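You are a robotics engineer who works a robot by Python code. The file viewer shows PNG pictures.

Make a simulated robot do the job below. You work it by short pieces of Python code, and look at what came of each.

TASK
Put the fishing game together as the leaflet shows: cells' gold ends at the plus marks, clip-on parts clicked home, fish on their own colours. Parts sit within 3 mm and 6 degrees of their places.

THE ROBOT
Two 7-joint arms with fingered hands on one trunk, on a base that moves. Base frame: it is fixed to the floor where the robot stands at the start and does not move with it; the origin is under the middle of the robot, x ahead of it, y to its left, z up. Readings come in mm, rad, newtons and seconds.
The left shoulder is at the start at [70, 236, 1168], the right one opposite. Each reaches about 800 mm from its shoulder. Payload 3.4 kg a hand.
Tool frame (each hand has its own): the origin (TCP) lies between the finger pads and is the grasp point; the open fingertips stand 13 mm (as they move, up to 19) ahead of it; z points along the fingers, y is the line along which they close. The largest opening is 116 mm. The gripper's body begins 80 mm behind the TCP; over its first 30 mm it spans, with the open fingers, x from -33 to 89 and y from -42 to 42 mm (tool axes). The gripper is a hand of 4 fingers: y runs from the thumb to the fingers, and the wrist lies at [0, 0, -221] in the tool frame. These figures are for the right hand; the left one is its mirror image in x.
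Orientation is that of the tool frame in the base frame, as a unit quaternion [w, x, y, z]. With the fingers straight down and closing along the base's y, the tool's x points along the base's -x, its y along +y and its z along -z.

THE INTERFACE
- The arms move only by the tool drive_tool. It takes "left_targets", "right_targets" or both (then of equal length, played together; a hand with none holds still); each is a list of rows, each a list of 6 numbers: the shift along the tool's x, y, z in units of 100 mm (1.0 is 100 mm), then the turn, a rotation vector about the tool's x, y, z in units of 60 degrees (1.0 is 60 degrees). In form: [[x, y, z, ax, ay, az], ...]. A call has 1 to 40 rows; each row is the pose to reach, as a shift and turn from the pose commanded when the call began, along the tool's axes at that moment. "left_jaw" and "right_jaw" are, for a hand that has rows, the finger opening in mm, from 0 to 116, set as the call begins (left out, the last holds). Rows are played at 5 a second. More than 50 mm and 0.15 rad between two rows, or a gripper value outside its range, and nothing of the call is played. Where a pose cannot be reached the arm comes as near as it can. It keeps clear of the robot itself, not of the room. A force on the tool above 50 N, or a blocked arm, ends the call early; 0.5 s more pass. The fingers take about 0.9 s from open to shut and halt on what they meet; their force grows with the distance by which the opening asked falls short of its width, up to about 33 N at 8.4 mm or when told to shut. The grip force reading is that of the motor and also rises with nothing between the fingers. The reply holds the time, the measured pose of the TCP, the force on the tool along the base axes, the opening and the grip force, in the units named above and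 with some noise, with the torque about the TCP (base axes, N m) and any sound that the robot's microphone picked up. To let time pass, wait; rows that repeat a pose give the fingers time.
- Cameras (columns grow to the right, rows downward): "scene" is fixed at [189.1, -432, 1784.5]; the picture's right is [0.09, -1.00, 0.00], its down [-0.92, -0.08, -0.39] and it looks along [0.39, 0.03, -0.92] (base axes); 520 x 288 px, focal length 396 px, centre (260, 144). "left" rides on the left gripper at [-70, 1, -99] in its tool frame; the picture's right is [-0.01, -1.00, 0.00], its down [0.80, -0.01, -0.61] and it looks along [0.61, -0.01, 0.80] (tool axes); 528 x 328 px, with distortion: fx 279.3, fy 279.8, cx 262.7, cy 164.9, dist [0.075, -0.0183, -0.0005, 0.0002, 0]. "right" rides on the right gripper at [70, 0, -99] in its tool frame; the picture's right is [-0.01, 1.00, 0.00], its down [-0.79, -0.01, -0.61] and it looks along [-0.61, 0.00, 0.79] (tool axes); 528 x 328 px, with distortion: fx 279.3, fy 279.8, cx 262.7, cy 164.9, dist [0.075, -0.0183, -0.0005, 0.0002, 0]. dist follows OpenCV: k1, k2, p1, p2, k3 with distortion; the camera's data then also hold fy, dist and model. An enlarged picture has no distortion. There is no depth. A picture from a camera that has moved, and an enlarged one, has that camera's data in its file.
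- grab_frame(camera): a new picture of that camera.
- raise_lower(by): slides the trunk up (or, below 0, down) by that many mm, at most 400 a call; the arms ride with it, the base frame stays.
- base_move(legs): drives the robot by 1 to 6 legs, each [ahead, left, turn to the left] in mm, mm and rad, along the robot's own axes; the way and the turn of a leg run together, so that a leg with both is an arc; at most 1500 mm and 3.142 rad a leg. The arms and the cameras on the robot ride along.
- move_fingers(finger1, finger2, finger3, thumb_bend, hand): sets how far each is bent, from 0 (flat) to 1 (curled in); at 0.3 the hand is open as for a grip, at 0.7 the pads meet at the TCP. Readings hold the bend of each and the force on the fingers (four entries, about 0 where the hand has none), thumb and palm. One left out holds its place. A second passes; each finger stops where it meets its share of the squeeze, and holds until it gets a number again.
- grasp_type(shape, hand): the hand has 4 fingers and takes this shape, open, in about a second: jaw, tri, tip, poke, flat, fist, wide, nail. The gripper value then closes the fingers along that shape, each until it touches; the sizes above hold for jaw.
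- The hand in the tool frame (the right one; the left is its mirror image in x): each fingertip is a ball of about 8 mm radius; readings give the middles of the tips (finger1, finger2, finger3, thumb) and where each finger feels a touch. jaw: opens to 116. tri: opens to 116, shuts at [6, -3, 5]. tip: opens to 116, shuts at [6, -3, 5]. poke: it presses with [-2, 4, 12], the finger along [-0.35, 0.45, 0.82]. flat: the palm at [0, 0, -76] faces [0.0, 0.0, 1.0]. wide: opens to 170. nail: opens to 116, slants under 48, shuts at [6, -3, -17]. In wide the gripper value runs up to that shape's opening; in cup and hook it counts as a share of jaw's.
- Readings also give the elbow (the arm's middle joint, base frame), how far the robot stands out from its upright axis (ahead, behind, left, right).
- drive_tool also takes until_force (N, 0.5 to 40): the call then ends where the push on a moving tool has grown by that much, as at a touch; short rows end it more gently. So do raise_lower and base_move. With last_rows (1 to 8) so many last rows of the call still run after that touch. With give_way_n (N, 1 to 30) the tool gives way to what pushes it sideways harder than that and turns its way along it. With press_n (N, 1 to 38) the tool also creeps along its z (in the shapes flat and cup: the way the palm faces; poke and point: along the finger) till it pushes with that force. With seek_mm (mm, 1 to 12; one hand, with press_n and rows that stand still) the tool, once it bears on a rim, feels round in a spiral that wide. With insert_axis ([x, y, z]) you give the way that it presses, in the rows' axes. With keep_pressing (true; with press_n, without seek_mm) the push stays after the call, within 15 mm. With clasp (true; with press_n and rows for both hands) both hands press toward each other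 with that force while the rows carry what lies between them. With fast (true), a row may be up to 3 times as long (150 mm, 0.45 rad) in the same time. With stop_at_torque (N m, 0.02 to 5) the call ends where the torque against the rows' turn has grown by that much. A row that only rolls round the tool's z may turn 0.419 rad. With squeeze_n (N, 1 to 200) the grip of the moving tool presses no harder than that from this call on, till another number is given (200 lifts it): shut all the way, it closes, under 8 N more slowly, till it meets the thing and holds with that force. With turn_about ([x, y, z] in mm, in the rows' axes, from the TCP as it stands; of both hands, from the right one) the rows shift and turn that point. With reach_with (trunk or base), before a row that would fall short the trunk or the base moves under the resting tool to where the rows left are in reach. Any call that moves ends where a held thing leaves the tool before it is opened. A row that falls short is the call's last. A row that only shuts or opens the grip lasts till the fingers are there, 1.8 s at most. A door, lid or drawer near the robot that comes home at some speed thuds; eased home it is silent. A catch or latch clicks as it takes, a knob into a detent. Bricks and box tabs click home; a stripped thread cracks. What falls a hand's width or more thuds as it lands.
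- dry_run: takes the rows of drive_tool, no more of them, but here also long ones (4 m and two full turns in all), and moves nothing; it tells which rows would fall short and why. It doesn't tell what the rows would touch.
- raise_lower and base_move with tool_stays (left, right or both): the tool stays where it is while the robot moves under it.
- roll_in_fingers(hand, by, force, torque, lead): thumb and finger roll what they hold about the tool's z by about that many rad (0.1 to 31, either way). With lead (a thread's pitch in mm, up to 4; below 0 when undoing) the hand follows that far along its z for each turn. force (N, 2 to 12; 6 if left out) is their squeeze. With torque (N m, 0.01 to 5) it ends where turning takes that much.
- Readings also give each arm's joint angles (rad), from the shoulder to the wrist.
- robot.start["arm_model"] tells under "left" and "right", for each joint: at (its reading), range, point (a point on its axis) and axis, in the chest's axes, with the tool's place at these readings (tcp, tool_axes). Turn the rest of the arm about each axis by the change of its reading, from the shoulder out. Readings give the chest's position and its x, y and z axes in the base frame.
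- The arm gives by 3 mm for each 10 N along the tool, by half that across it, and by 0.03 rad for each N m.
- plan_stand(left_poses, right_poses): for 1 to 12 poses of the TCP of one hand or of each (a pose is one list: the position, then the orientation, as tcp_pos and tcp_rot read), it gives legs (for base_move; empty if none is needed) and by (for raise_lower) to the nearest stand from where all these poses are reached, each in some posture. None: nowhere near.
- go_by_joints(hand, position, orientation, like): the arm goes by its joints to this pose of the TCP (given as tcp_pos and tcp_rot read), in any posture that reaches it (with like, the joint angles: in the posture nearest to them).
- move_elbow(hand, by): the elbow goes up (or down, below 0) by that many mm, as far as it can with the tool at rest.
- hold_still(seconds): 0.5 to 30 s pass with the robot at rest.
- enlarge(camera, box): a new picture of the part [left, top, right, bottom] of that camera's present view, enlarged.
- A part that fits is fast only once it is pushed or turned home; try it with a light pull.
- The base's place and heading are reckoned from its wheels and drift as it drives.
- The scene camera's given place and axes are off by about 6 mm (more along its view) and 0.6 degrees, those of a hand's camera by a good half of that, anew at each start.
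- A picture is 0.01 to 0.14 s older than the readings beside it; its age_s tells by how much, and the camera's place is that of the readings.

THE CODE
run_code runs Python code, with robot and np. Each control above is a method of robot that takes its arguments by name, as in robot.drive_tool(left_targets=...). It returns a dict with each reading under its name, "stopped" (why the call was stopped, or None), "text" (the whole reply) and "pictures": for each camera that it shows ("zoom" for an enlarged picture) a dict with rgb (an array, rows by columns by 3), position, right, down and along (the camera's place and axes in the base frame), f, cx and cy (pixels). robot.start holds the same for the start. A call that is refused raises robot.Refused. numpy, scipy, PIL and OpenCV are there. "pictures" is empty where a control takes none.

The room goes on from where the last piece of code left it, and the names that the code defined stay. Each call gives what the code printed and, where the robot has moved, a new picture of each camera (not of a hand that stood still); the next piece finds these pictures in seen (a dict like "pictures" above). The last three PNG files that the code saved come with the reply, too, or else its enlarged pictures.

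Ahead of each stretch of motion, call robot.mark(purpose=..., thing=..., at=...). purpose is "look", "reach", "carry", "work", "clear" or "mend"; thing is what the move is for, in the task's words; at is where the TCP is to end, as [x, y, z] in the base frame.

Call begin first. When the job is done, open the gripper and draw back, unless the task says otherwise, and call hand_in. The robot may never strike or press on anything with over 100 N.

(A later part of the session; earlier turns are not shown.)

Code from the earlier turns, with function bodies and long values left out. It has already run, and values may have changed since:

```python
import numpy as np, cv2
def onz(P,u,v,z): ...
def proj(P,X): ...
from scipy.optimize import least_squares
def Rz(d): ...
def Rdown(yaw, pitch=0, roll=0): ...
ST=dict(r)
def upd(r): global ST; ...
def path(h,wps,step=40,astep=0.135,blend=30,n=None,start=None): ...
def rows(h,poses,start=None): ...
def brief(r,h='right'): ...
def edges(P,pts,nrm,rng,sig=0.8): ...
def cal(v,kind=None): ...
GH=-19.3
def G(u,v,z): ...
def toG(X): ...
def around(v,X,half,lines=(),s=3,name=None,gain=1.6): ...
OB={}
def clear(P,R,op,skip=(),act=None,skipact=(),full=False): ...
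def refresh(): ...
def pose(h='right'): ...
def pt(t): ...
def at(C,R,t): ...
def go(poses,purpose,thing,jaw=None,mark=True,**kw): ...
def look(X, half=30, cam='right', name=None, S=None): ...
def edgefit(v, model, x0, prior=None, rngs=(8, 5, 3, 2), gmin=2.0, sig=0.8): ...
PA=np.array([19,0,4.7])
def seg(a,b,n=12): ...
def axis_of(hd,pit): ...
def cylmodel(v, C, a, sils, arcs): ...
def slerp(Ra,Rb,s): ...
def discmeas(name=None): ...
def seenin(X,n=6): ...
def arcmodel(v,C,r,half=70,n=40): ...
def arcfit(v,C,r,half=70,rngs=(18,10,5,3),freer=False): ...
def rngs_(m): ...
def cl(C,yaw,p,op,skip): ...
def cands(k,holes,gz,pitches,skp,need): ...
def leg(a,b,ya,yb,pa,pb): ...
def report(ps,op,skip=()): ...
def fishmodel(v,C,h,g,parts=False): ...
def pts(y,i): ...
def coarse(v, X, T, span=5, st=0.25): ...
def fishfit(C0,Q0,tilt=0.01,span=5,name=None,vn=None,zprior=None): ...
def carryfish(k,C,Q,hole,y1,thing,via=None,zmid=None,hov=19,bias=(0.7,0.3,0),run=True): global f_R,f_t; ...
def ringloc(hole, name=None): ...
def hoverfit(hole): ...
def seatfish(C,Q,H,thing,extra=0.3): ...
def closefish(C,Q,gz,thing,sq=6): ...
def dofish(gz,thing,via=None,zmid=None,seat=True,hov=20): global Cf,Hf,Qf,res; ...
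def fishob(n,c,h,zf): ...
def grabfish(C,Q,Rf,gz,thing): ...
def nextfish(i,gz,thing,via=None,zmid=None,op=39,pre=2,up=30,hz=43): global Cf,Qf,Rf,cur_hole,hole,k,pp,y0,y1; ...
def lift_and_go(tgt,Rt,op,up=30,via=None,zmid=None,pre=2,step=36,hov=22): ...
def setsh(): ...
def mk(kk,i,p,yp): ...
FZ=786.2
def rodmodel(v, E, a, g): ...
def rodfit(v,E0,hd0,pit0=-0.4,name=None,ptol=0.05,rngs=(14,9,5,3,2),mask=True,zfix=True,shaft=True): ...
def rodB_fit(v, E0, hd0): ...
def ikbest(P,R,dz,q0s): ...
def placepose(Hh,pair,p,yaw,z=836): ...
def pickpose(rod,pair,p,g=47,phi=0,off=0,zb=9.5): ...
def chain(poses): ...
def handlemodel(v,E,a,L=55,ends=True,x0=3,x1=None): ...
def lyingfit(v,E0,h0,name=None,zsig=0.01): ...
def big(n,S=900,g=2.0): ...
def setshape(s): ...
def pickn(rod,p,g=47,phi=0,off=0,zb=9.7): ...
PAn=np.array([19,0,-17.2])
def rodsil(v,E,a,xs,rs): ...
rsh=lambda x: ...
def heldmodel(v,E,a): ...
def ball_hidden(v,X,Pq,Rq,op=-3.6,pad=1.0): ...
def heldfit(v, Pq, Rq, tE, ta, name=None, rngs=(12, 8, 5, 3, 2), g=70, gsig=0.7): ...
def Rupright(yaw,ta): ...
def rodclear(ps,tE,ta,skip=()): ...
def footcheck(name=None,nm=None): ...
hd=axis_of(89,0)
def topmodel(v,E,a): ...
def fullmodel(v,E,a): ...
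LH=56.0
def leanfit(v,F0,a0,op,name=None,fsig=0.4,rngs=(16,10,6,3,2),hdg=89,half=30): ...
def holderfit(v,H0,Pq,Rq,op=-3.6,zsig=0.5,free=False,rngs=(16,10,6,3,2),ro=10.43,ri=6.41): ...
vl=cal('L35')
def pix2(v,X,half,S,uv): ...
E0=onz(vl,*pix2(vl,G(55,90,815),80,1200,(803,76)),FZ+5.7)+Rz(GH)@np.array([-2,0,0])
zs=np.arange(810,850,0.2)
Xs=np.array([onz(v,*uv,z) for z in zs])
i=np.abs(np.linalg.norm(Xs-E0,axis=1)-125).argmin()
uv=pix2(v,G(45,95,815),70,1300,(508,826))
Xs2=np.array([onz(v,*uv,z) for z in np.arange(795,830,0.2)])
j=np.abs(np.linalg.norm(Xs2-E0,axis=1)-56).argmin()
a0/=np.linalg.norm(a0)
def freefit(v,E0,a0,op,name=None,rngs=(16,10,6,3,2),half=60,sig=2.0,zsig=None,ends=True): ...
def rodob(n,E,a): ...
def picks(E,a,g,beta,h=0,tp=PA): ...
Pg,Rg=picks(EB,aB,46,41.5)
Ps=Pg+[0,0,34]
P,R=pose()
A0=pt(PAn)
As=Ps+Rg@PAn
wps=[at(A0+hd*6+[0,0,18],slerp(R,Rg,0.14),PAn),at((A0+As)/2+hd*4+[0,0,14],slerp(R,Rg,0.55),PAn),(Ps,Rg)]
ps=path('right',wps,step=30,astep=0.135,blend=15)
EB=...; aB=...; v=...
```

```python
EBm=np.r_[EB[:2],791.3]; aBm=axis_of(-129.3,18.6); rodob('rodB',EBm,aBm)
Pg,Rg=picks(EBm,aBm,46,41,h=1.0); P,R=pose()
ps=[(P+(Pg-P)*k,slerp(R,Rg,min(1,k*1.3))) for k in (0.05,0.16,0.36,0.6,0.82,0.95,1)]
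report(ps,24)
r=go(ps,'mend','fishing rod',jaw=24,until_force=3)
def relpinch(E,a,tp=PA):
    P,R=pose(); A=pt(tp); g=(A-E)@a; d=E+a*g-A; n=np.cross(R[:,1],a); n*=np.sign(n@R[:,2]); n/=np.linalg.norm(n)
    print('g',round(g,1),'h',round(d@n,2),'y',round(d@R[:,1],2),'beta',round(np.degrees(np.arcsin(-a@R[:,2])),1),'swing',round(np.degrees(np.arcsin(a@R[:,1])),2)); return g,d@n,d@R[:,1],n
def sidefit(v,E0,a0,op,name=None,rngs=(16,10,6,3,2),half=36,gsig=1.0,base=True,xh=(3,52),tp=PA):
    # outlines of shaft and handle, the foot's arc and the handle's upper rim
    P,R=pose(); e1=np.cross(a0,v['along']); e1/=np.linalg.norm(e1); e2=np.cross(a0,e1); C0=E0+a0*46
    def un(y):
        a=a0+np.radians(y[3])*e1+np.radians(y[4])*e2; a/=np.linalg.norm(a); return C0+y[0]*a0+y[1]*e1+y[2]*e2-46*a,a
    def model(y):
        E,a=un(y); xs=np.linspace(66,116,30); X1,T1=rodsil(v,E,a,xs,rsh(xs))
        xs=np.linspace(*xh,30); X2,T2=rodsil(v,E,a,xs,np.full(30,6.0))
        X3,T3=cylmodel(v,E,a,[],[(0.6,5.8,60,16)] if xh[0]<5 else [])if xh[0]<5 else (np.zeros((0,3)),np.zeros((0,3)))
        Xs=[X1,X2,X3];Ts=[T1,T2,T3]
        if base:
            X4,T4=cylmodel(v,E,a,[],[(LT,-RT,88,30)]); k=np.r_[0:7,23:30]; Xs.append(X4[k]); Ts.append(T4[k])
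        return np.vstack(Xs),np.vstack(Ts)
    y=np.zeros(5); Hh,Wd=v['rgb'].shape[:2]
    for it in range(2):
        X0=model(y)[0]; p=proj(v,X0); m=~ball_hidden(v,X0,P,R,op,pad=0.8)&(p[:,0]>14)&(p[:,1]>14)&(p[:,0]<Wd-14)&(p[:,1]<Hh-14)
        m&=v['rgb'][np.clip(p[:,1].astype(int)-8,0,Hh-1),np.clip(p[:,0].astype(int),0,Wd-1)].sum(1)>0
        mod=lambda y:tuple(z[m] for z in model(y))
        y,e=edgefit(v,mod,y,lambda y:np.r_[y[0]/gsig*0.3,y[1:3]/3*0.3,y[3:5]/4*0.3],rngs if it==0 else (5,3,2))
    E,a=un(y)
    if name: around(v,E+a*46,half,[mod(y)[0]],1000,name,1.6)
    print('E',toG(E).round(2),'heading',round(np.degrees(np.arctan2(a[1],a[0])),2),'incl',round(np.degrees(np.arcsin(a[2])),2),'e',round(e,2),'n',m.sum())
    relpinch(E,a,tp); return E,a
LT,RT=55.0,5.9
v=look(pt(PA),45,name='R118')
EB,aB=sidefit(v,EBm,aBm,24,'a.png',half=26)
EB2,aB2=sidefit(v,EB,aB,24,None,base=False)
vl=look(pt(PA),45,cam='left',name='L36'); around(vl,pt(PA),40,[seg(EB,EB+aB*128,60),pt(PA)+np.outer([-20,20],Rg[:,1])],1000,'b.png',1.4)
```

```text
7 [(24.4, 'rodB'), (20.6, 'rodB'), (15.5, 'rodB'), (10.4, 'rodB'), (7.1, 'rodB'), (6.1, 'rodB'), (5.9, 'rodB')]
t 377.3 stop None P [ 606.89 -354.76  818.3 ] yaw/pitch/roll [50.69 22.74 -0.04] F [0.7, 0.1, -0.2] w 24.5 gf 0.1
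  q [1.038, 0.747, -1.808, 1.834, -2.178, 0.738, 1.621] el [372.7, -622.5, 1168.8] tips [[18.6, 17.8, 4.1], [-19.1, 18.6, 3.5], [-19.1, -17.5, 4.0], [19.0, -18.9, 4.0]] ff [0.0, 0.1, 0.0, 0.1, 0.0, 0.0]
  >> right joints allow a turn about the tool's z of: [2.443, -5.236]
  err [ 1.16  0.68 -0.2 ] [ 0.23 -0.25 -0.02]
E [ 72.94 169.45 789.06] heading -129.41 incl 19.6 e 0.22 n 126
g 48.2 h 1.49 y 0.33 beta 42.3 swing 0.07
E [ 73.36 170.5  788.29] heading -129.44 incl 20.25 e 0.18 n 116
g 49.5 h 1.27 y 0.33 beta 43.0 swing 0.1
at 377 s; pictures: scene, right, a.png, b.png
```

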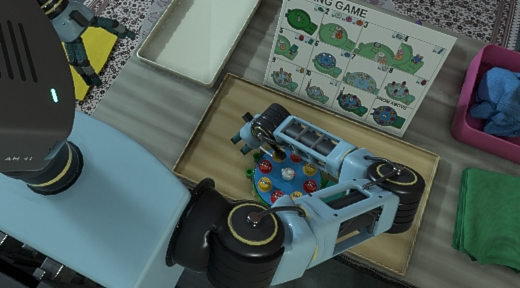

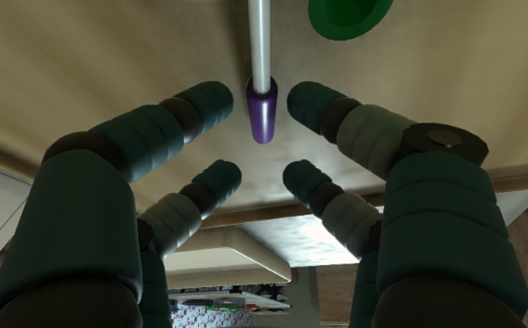

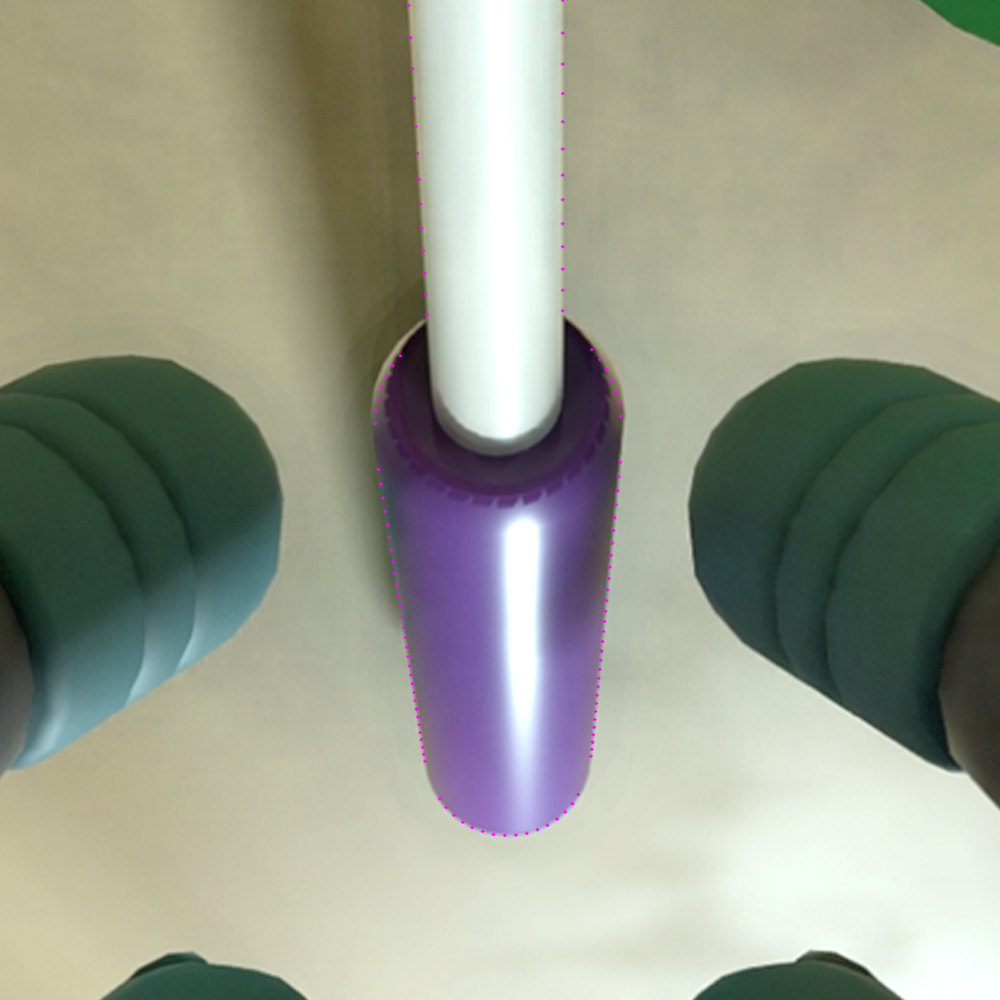

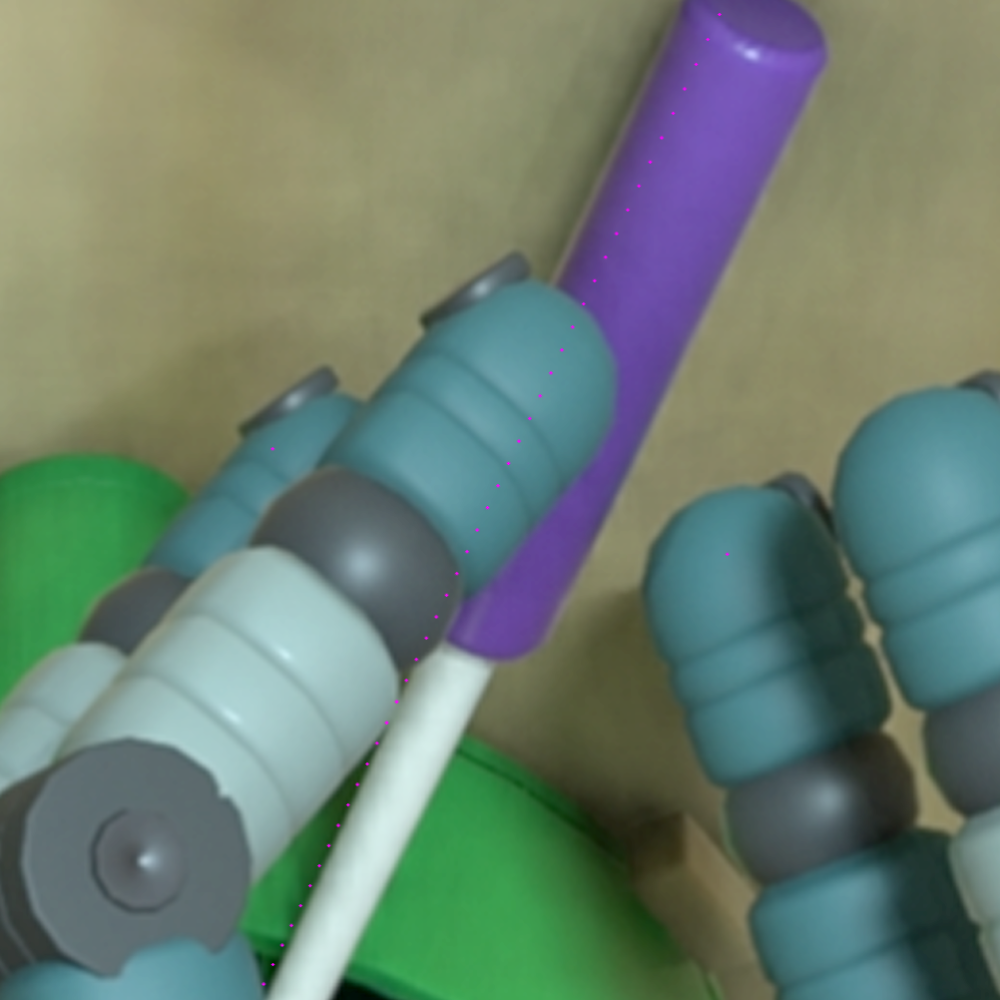

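```python
vl=cal('L36'); v=cal('R118'); P,R=pose()
def ballfit(vv,C0,dirs,name=None):
    # outline of a fingertip ball, on the arc round the picture direction dirs (deg) ; returns the shift across the view
    w=C0-vv['position']; w/=np.linalg.norm(w); e1=np.cross(vv['down'],w); e1/=np.linalg.norm(e1); e2=np.cross(w,e1); t=np.radians(np.linspace(*dirs,30))[:,None]
    mod=lambda y:(C0+y[0]*e1+y[1]*e2+8.0*(np.cos(t)*e1+np.sin(t)*e2),-np.sin(t)*e1+np.cos(t)*e2)
    y,e=edgefit(vv,mod,[0,0],None,(25,14,8,4,2)); return C0+y[0]*e1+y[1]*e2,e,mod(y)[0]
bl=[ballfit(v,pt([19,sg*18.4,4.0]),d) for sg,d in ((-1,(-100,30)),(1,(150,280)))]
print([ (R.T@(b[0]-P),round(b[1],2)) for b in bl]); mid=(bl[0][0]+bl[1][0])/2; hw=(bl[1][0]-bl[0][0])/2
sg=1 if proj(vl,mid+hw)[0]>proj(vl,mid-hw)[0] else -1
Cb=mid+sg*hw; bL=ballfit(vl,Cb+Rz(GH)@np.array([2.5,-1.5,1.5]),(160,290)); bias=bL[0]-Cb
w=Cb-vl['position']; w/=np.linalg.norm(w); bias-=w*(bias@w); print('left bias',bias,bL[1])
vl2=dict(vl); vl2['position']=vl['position']-bias; vl2.pop('_R',None)
def joint(y):
    E,a=y[:3],axis_of(y[3],y[4]); return E,a
def modL(y):
    E,a=joint(y); X1,T1=cylmodel(vl2,E,a,[(3,20,y[5],14)],[(0.6,-(y[5]-0.2),50,10),(LT+0.3,y[5]-0.2,50,12)]); xs=np.linspace(60,84,14); X2,T2=rodsil(vl2,E,a,xs,rsh(xs)*y[5]/6)
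    return np.vstack([X1,X2]),np.vstack([T1,T2])
def modR(y):
    E,a=joint(y); xs=np.linspace(66,92,20); X1,T1=rodsil(v,E,a,xs,rsh(xs)*y[5]/6); X2,T2=cylmodel(v,E,a,[(3,52,y[5],26)],[(0.6,y[5]-0.2,60,16)])
    return np.vstack([X1,X2]),np.vstack([T1,T2])
def multifit(vms,y0,rngs=(14,8,5,3,2),prior=None):
    y=np.array(y0,float)
    for rg in rngs:
        obs=[]
        for vv,mod in vms:
            X,T=mod(y); p=proj(vv,X); t=proj(vv,X+0.01*T)-p; t/=np.linalg.norm(t,axis=1)[:,None]; n=np.stack([t[:,1],-t[:,0]],-1)
            s,g=edges(vv,p,n,rg,0.8); obs.append((vv,mod,p+s[:,None]*n,n,np.sqrt(np.clip(g/np.median(g),0,1.2))*(g>2)))
        f=lambda y:np.concatenate([w*np.sum((proj(vv,mod(y)[0])-q)*n,1) for vv,mod,q,n,w in obs]+([] if prior is None else [prior(y)]))
        so=least_squares(f,y,loss='soft_l1',f_scale=0.3,x_scale='jac'); y=so.x
    return y,np.median(np.abs(so.fun))
y,e=multifit([(v,modR),(vl2,modL)],np.r_[EB+aB*2,-129.4,19.3,5.95]); print(toG(y[:3]),y[3:],e)
Ej,aj=joint(y); g,h,yy,n=relpinch(Ej,aj,R.T@(mid-P))
around(vl2,pt(PA)-aj*8,42,[modL(y)[0],bL[2]-bias],1000,'b.png',1.4); around(v,pt(PA),26,[modR(y)[0],bl[0][2],bl[1][2]],900,'a.png',1.6)
```

```text
[(array([ 19.06, -18.63,   3.98]), np.float64(0.42)), (array([18.73, 17.83,  3.97]), np.float64(0.54))]
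left bias [ 2.13 -1.81  1.9 ] 0.1895865361019985
[ 72.36 167.98 790.19] [-129.38   19.03    5.95] 0.24529665834199652
g 46.7 h 2.02 y 0.74 beta 41.8 swing 0.04
at 377 s; pictures: b.png, a.png
```

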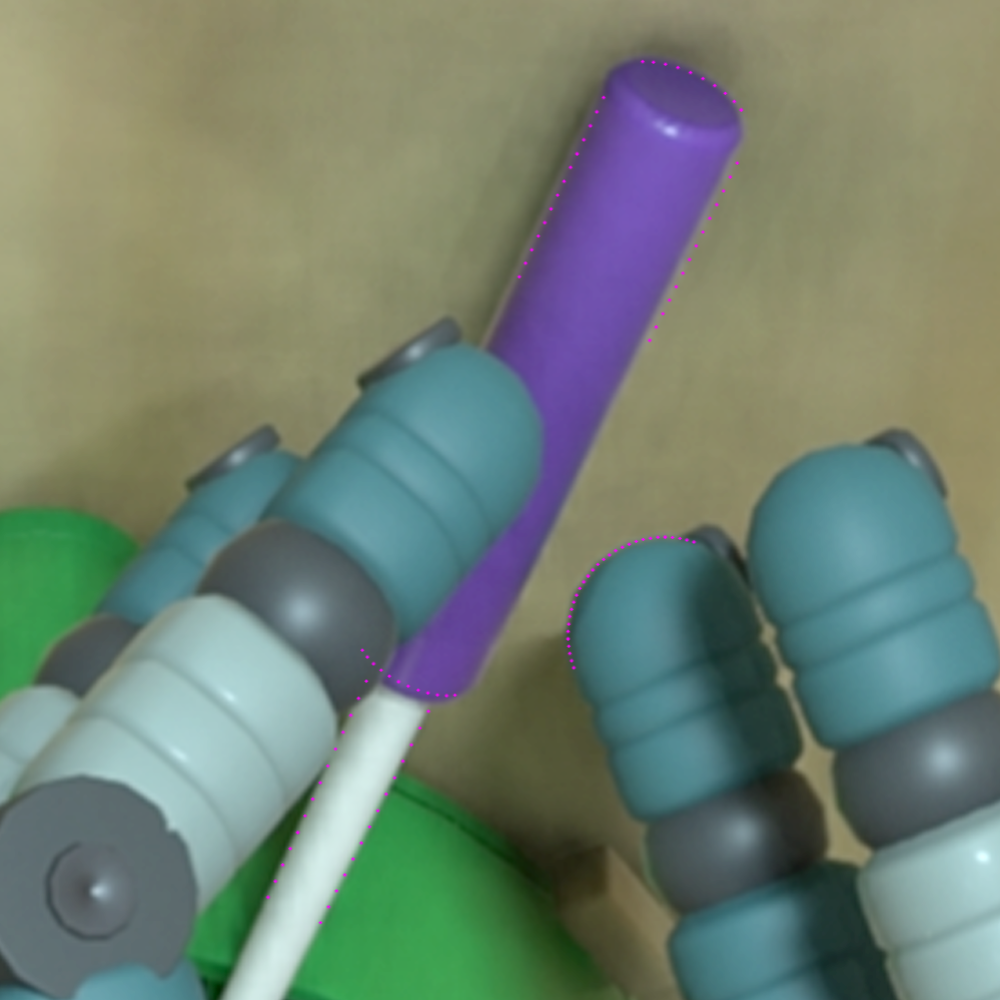

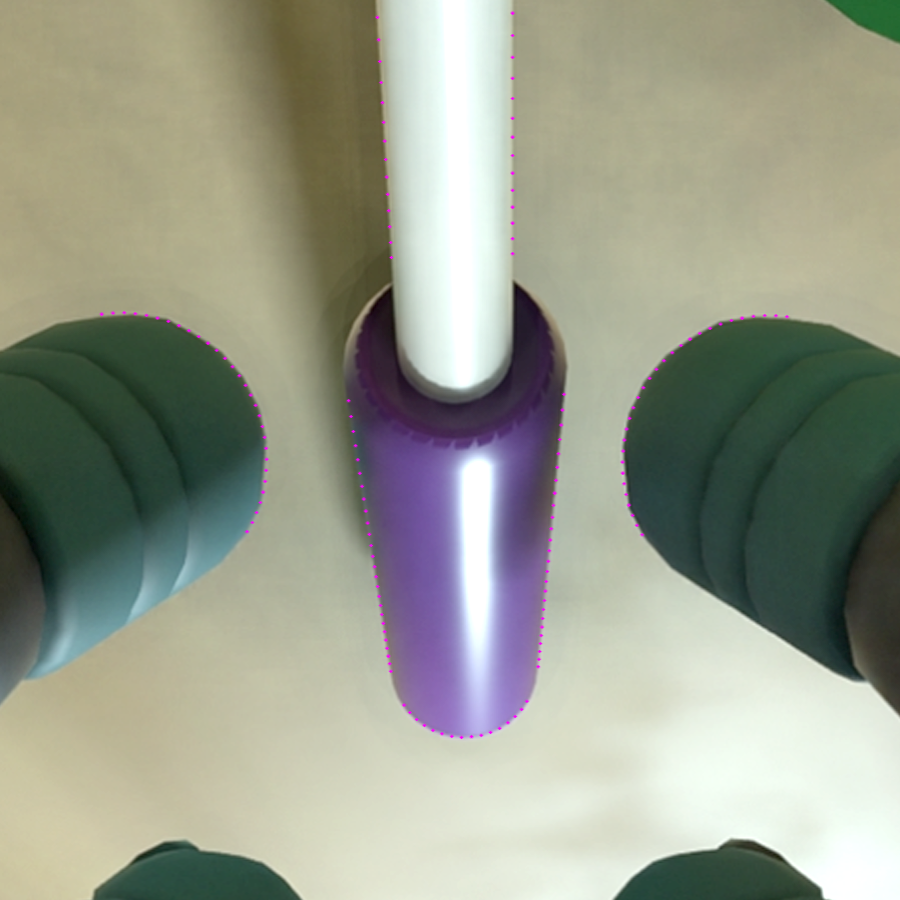

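```python
P,R=pose(); PAt=np.array([19,0.2,4.0])
r=go([(P+n*k,R) for k in (1.2,2.0)],'mend','fishing rod',jaw=18)
v=look(pt(PA),45,name='R119')
E1,a1=sidefit(v,Ej,aj,18,'a.png',half=26,gsig=0.3,tp=PAt)
```

```text
t 378.3 stop None P [ 606.08 -355.68  817.18] yaw/pitch/roll [50.67 22.78  0.02] F [0.2, -0.4, 0.1] w 17.0 gf 0.0
  q [1.033, 0.745, -1.81, 1.833, -2.183, 0.735, 1.621] el [366.8, -621.6, 1167.8] tips [[18.9, 14.1, 4.0], [-19.2, 15.2, 3.8], [-18.5, -14.2, 4.4], [18.8, -16.3, 4.3]] ff [0.0, 0.0, 0.0, 0.0, 0.0, 0.0]
  >> right joints allow a turn about the tool's z of: [2.443, -5.236]
  err [-0.41 -0.41  0.77] [0.07 0.02 0.  ]
E [ 73.39 168.67 790.02] heading -129.26 incl 19.49 e 0.24 n 130
g 48.6 h -0.09 y -0.75 beta 42.3 swing -0.06
at 378 s; pictures: scene, right, a.png
```

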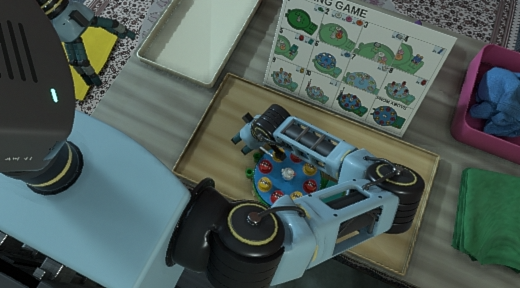

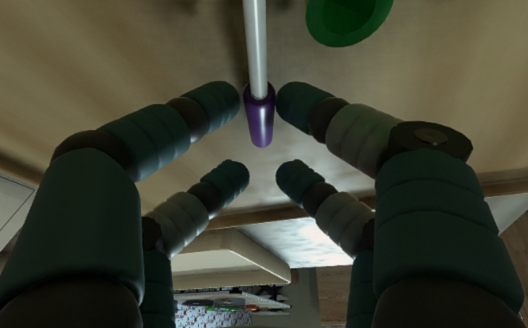

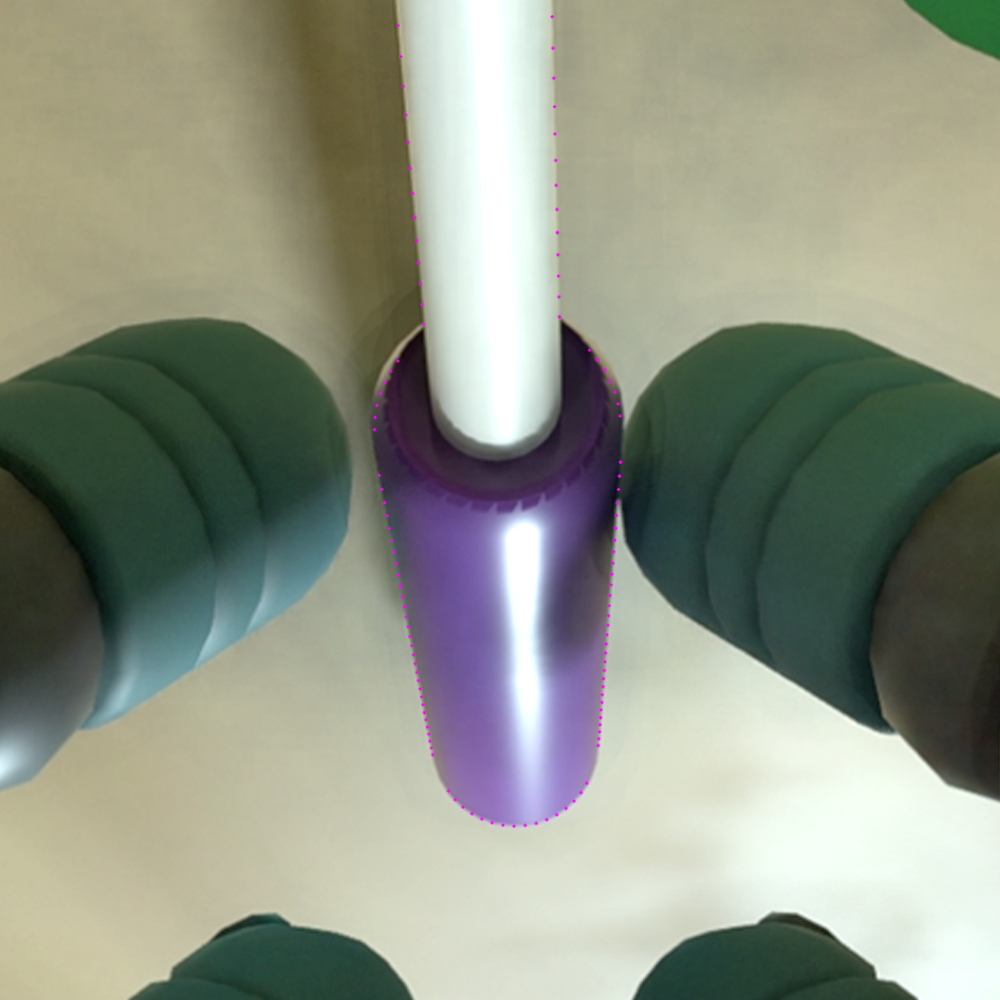

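```python
P,R=pose()
r=go([(P,R)]*5,'mend','fishing rod',jaw=0,squeeze_n=5)
v=look(pt(PA),45,name='R120')
E2,a2=sidefit(v,E1,a1,9,'a.png',half=26,gsig=0.3,tp=PAt)
```

```text
t 379.9 stop None P [ 606.18 -355.68  817.19] yaw/pitch/roll [50.67 22.79  0.02] F [0.2, -0.2, -0.5] w 6.3 gf 5.3
  q [1.033, 0.745, -1.81, 1.833, -2.183, 0.733, 1.621] el [366.8, -621.6, 1167.8] tips [[19.2, 10.9, 3.7], [-18.3, 7.0, 3.6], [-18.5, -5.2, 4.2], [18.3, -12.2, 3.4]] ff [4.1, 0.0, 0.0, 0.1, 4.1, 0.1]
  >> right_touch: [[20.0, 4.7, 3.7], -, -, [19.0, -5.2, 4.0]]
  >> right joints allow a turn about the tool's z of: [2.443, -5.236]
  err [0.1  0.   0.01] [ 0. -0.  0.]
E [ 73.83 167.97 790.24] heading -130.58 incl 20.29 e 0.21 n 115
g 48.0 h -0.77 y -0.28 beta 43.1 swing 1.18
at 380 s; pictures: scene, right, a.png
```

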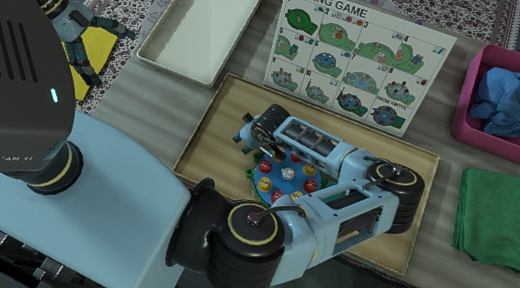

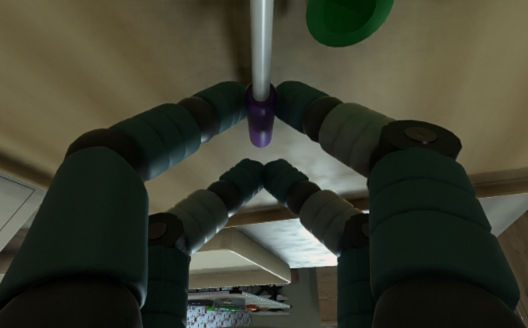

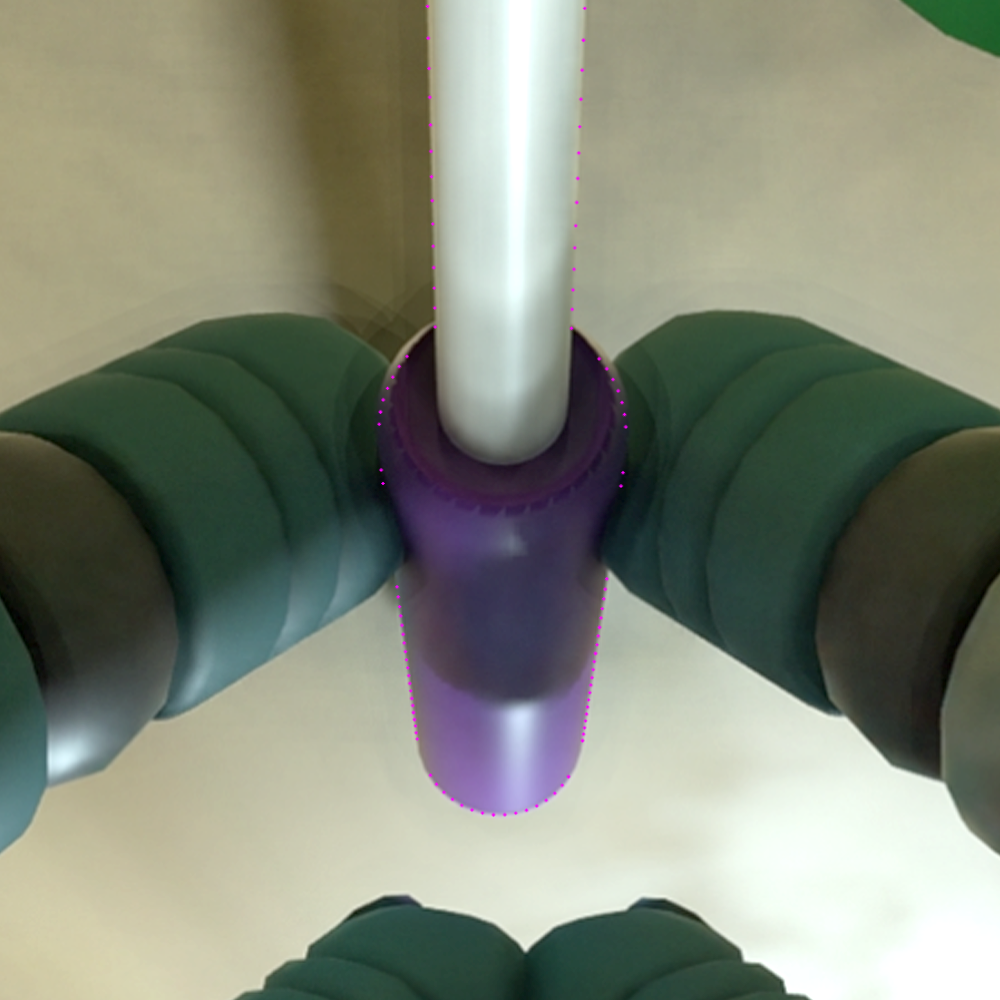

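```python
P,R=pose(); tE=R.T@(E2-P); ta=R.T@a2; OB.pop('rodB',None)
out=axis_of(51,0)
ps=[(P+out*o+[0,0,z],R) for o,z in ((0.8,2.5),(2.5,7),(5,14),(7,21),(8,25))]
r=go(ps,'mend','fishing rod')
P,R=pose(); v=look(pt(PA),45,name='R121')
E3,a3=sidefit(v,P+R@tE,R@ta,9,'a.png',half=26,gsig=0.3,tp=PAt)
```

```text
t 381.3 stop None P [ 610.15 -349.49  840.74] yaw/pitch/roll [50.76 22.7  -0.02] F [0.4, -0.1, -0.6] w 6.3 gf 5.2
  q [1.068, 0.754, -1.78, 1.885, -2.155, 0.794, 1.635] el [372.9, -623.6, 1172.3] tips [[19.2, 10.9, 3.7], [-18.3, 7.0, 3.6], [-18.5, -5.2, 4.2], [18.3, -12.2, 3.4]] ff [4.0, 0.0, 0.0, 0.0, 4.1, 0.0]
  >> right_touch: [[19.9, 5.1, 4.4], -, -, [18.6, -6.2, 4.3]]
  >> right joints allow a turn about the tool's z of: [2.269, -5.236]
  err [-1.06 -0.03 -1.45] [-0.09  0.03  0.07]
E [ 75.6  175.15 813.74] heading -130.7 incl 20.01 e 0.21 n 114
g 48.1 h -0.49 y -0.21 beta 42.7 swing 1.35
at 381 s; pictures: scene, right, a.png
```

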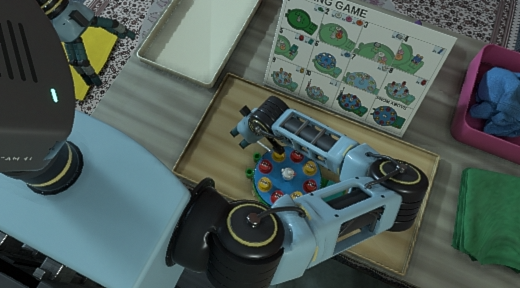

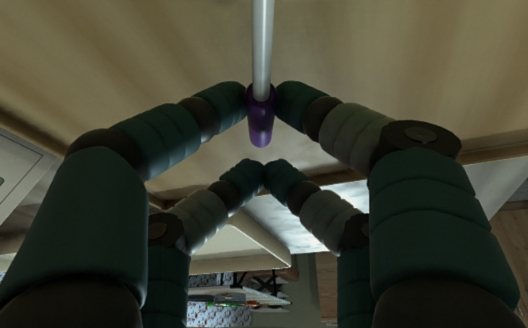

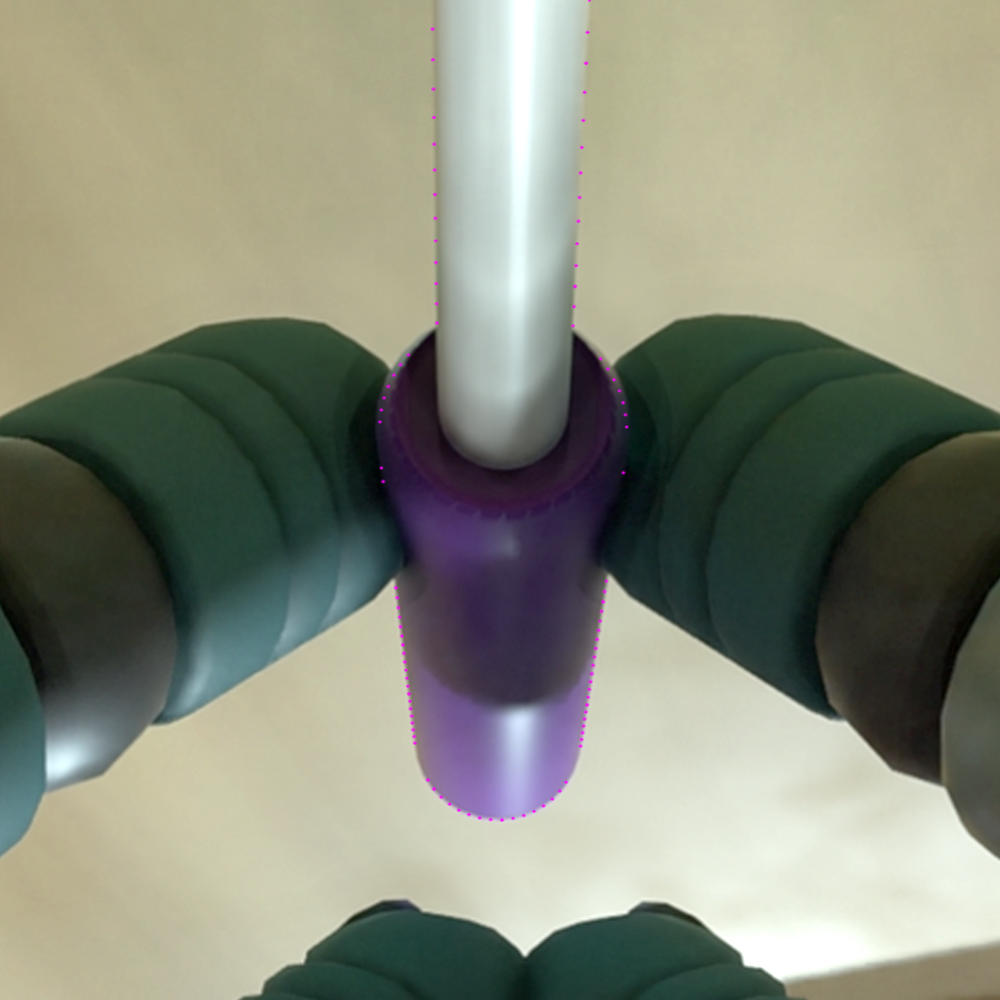

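```python
P,R=pose(); tE=(R.T@(E3-P)+tE)/2; ta=(R.T@a3+ta); ta/=np.linalg.norm(ta)
Hc=G(22.6,97.3,812.7); Rt=Rupright(88,ta); tgt=at(Hc+[0,0,8],Rt,tE); A0=pt(PA); At=tgt[0]+Rt@PA; print(toG(A0),toG(At))
wps=[at(A0+(At-A0)*[0.25,0.25,0.85]+Rz(GH)@np.array([0,5,0.]),slerp(R,Rt,0.45),PA),at(At+Rz(GH)@np.array([7,8,7.]),slerp(R,Rt,0.9),PA),tgt]
ps=path('right',wps,step=25,astep=0.125,blend=15)
ok=report(ps,7); print(rodclear(ps,tE,ta))
Pf=tgt[0]-[0,0,33]; print(robot.dry_run(right_targets=rows('right',ps+[(Pf,Rt)]))['text']); print(clear(Pf,Rt,(7,-3),full=True),clear(Pf,Rt,20,full=True))
```

```text
[ 59.15 133.22 829.07] [ 22.89  96.19 868.23]
13 [(32.4, 'hold1'), (33.4, 'hold1'), (35.3, 'hold1'), (37.2, 'hold1'), (39.5, 'hold1'), (42.3, 'hold1'), (45.0, 'hold1'), (45.3, 'F2'), (40.3, 'F2'), (36.6, 'F2'), (32.8, 'F2'), (25.3, 'F2'), (22.1, 'F2')]
[(15.6, 'F1'), (25.1, 'floor'), (27.7, 'floor'), (30.1, 'floor'), (32.1, 'floor'), (34.0, 'floor'), (35.7, 'floor'), (29.9, 'hold1'), (21.6, 'hold1'), (15.0, 'hold1'), (10.4, 'hold1'), (6.9, 'hold1'), (5.0, 'hold1')]
every row is in reach
right fingertips at the last pose, as now bent (base frame): [[545.0, -383.0, 838.0], [549.0, -357.0, 810.0], [561.0, -358.0, 809.0], [568.0, -384.0, 837.0]]
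[(6.4, 'disc', 'At'), (7.6, 'hold1', 'Bt'), (11.3, 'wall', 'At'), (12.3, 'floor', 'Bt')] [(4.7, 'disc', 'At'), (8.7, 'F2', 'At'), (9.4, 'hold2', 'Bt'), (11.4, 'wall', 'At')]
at 381 s; pictures: scene
```

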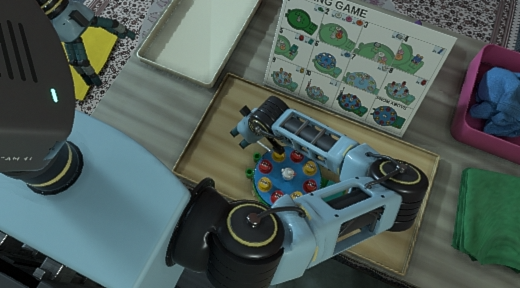

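```python
r=go(ps,'carry','fishing rod')
def insertfit(Hc,tE,ta,nm,op=9):
    P,R=pose(); v=look(pt(PA),45,name=nm)
    E,a=sidefit(v,P+R@tE,R@ta,op,'a.png',half=30,gsig=0.3,tp=PAt,rngs=(10,6,3,2))
    v2=look(Hc+[0,0,4],22,name=nm+'h'); Hn,e,Xh=holderfit(v2,Hc,P,R,op,zsig=1,rngs=(25,16,10,6,3,2))
    yw=np.degrees(np.arctan2(-R[1,0],-R[0,0]))
    print('holder',toG(Hn).round(2),'e',round(e,2),'n',len(Xh),'foot - hole (along, across, z)',(Rz(-yw)@(E-Hn)).round(2),'lean',np.degrees(Rz(-yw)@a)[:2].round(2))
    around(v2,Hn+[0,0,3],17,[Xh,handlemodel(v2,E,a)[0]],900,'b.png',1.6)
    return E,a,Hn
E,a,Hn=insertfit(Hc,tE,ta,'R122')
vl=look(Hn+[0,0,8],26,cam='left',name='L37'); around(vl,Hn+[0,0,8],24,[],800,'c.png',1.5)
```

```text
t 384.5 stop None P [ 555.39 -368.03  856.84] yaw/pitch/roll [ 89.51 -47.14   2.03] F [0.1, -0.2, -0.6] w 6.3 gf 5.1
  q [1.211, -0.042, -2.14, 1.511, -2.026, 1.854, 1.456] el [499.4, -451.9, 1174.7] tips [[19.2, 10.9, 3.7], [-18.3, 7.0, 3.6], [-18.5, -5.2, 4.2], [18.3, -12.2, 3.4]] ff [4.0, 0.0, 0.0, 0.0, 4.0, 0.0]
  >> right_touch: [[18.7, 4.9, 3.8], -, -, [19.2, -5.5, 3.7]]
  >> right joints allow a turn about the tool's z of: [1.571, -4.538]
  err [ 1.31  0.22 -0.67] [-0.05  0.12  0.02]
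E [ 23.52  98.49 821.7 ] heading -92.94 incl 89.82 e 0.23 n 114
g 46.4 h -1.07 y -0.15 beta 42.6 swing 1.39
holder [ 23.75  96.45 811.61] e 0.2 n 70 foot - hole (along, across, z) [ 2.   -0.44 10.09] lean [-0.18  0.01]
at 384 s; pictures: scene, right, a.png, b.png, c.png
```

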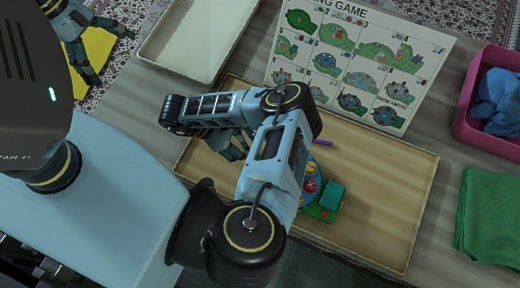

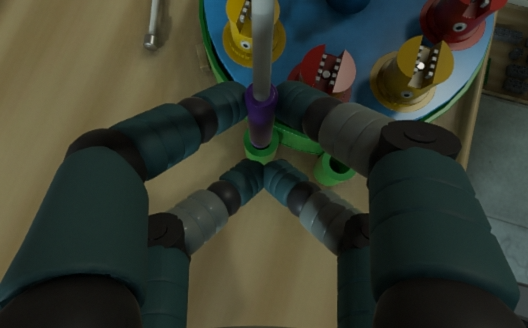

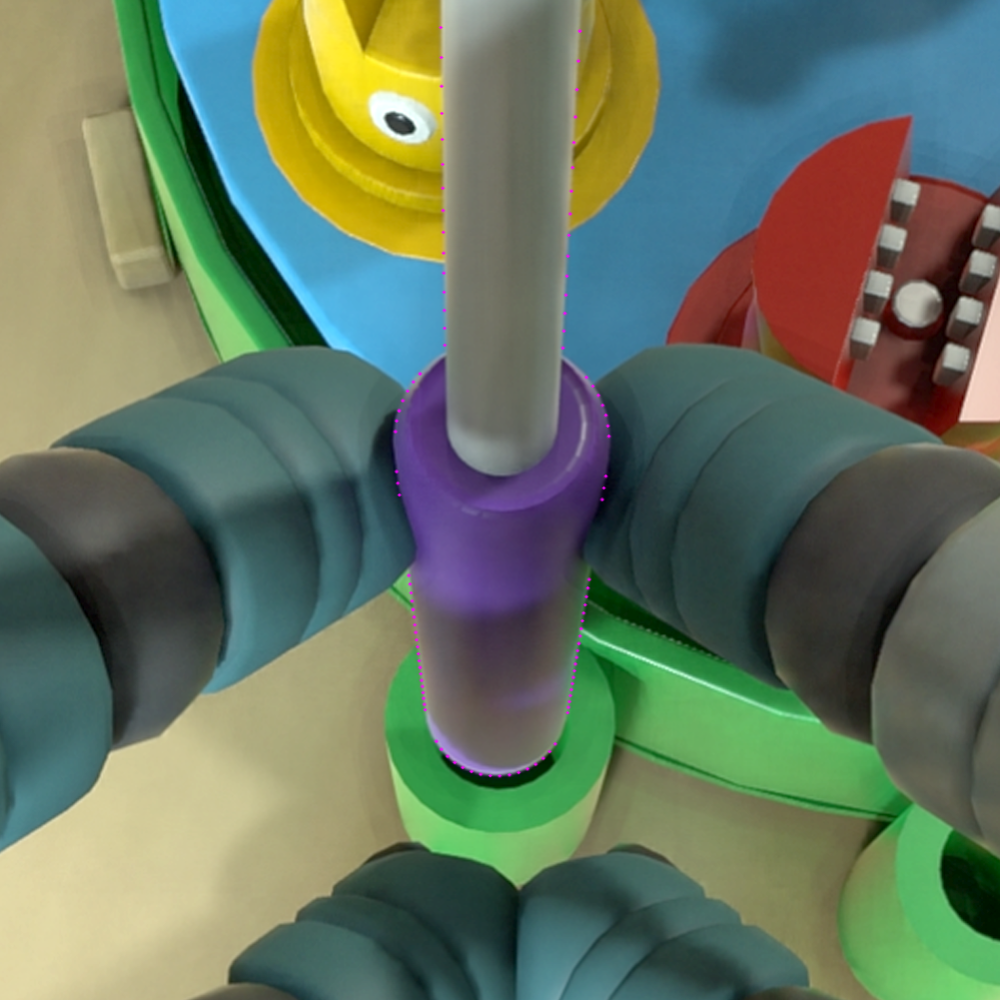

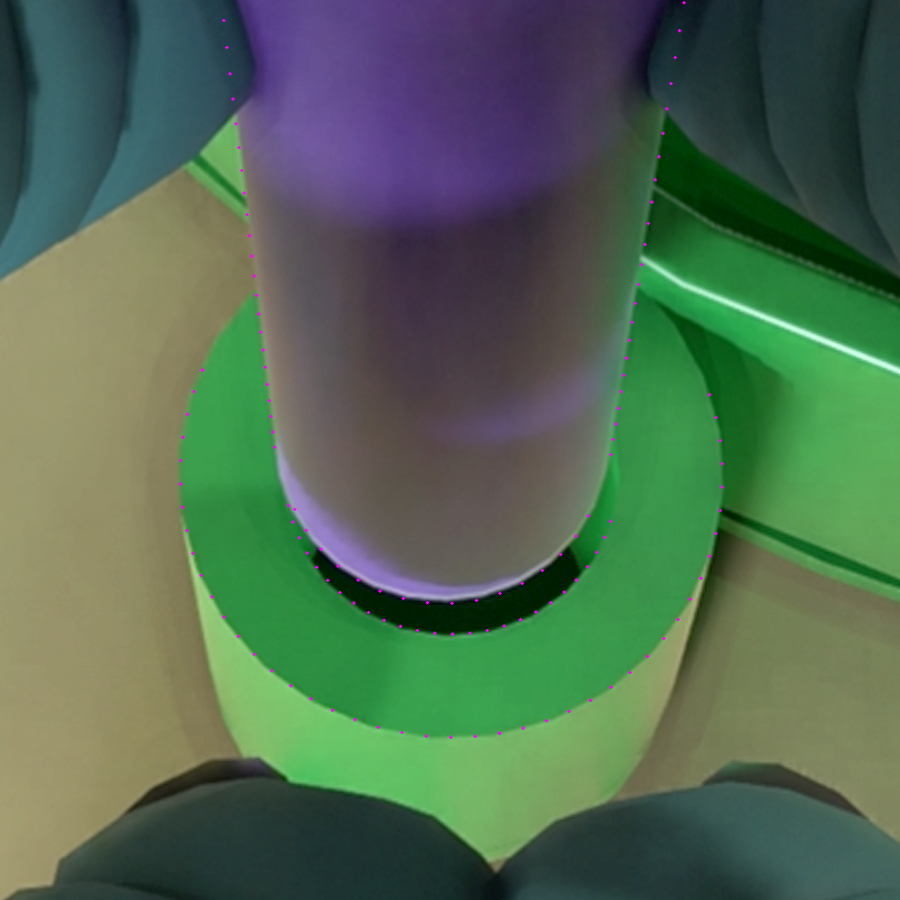

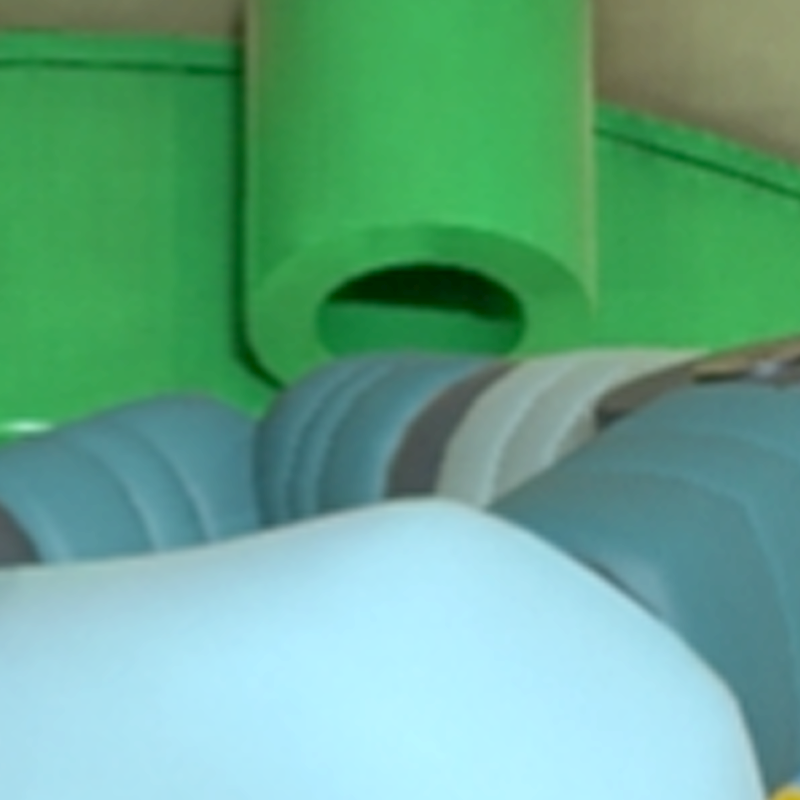

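```python
P,R=pose(); tE1=R.T@(E-P); ta1=R.T@a; yw=89.5
d=Rz(yw)@np.array([-1.65,0.44,0])
r=go([(P+d*k+[0,0,-z],R) for k,z in ((0.6,1.5),(1,4),(1,6))],'carry','fishing rod',until_force=2)
E,a,Hn=insertfit(Hn+[0,0,0.5],tE1-ta1*0.8,ta1,'R123')
```

```text
t 385.7 stop None P [ 554.41 -368.63  852.61] yaw/pitch/roll [ 89.52 -47.29   2.08] F [0.0, 0.4, 0.5] w 6.3 gf 5.1
  q [1.201, -0.044, -2.15, 1.497, -2.035, 1.841, 1.452] el [497.0, -452.3, 1173.3] tips [[19.2, 10.9, 3.7], [-18.3, 7.0, 3.6], [-18.5, -5.2, 4.2], [18.3, -12.2, 3.4]] ff [4.1, 0.0, 0.0, 0.0, 3.9, 0.0]
  >> right_touch: [[18.9, 4.6, 4.2], -, -, [19.5, -6.2, 3.7]]
  >> right joints allow a turn about the tool's z of: [1.571, -4.538]
  err [-0.52  1.04  1.77] [-0.15  0.03 -0.02]
E [ 22.8   97.55 817.67] heading -70.56 incl 89.93 e 0.2 n 114
g 46.2 h -1.09 y -0.15 beta 42.6 swing 1.38
holder [ 22.88  97.52 813.71] e 0.23 n 70 foot - hole (along, across, z) [0.05 0.07 3.97] lean [-0.06 -0.02]
at 386 s; pictures: scene, right, a.png, b.png
```

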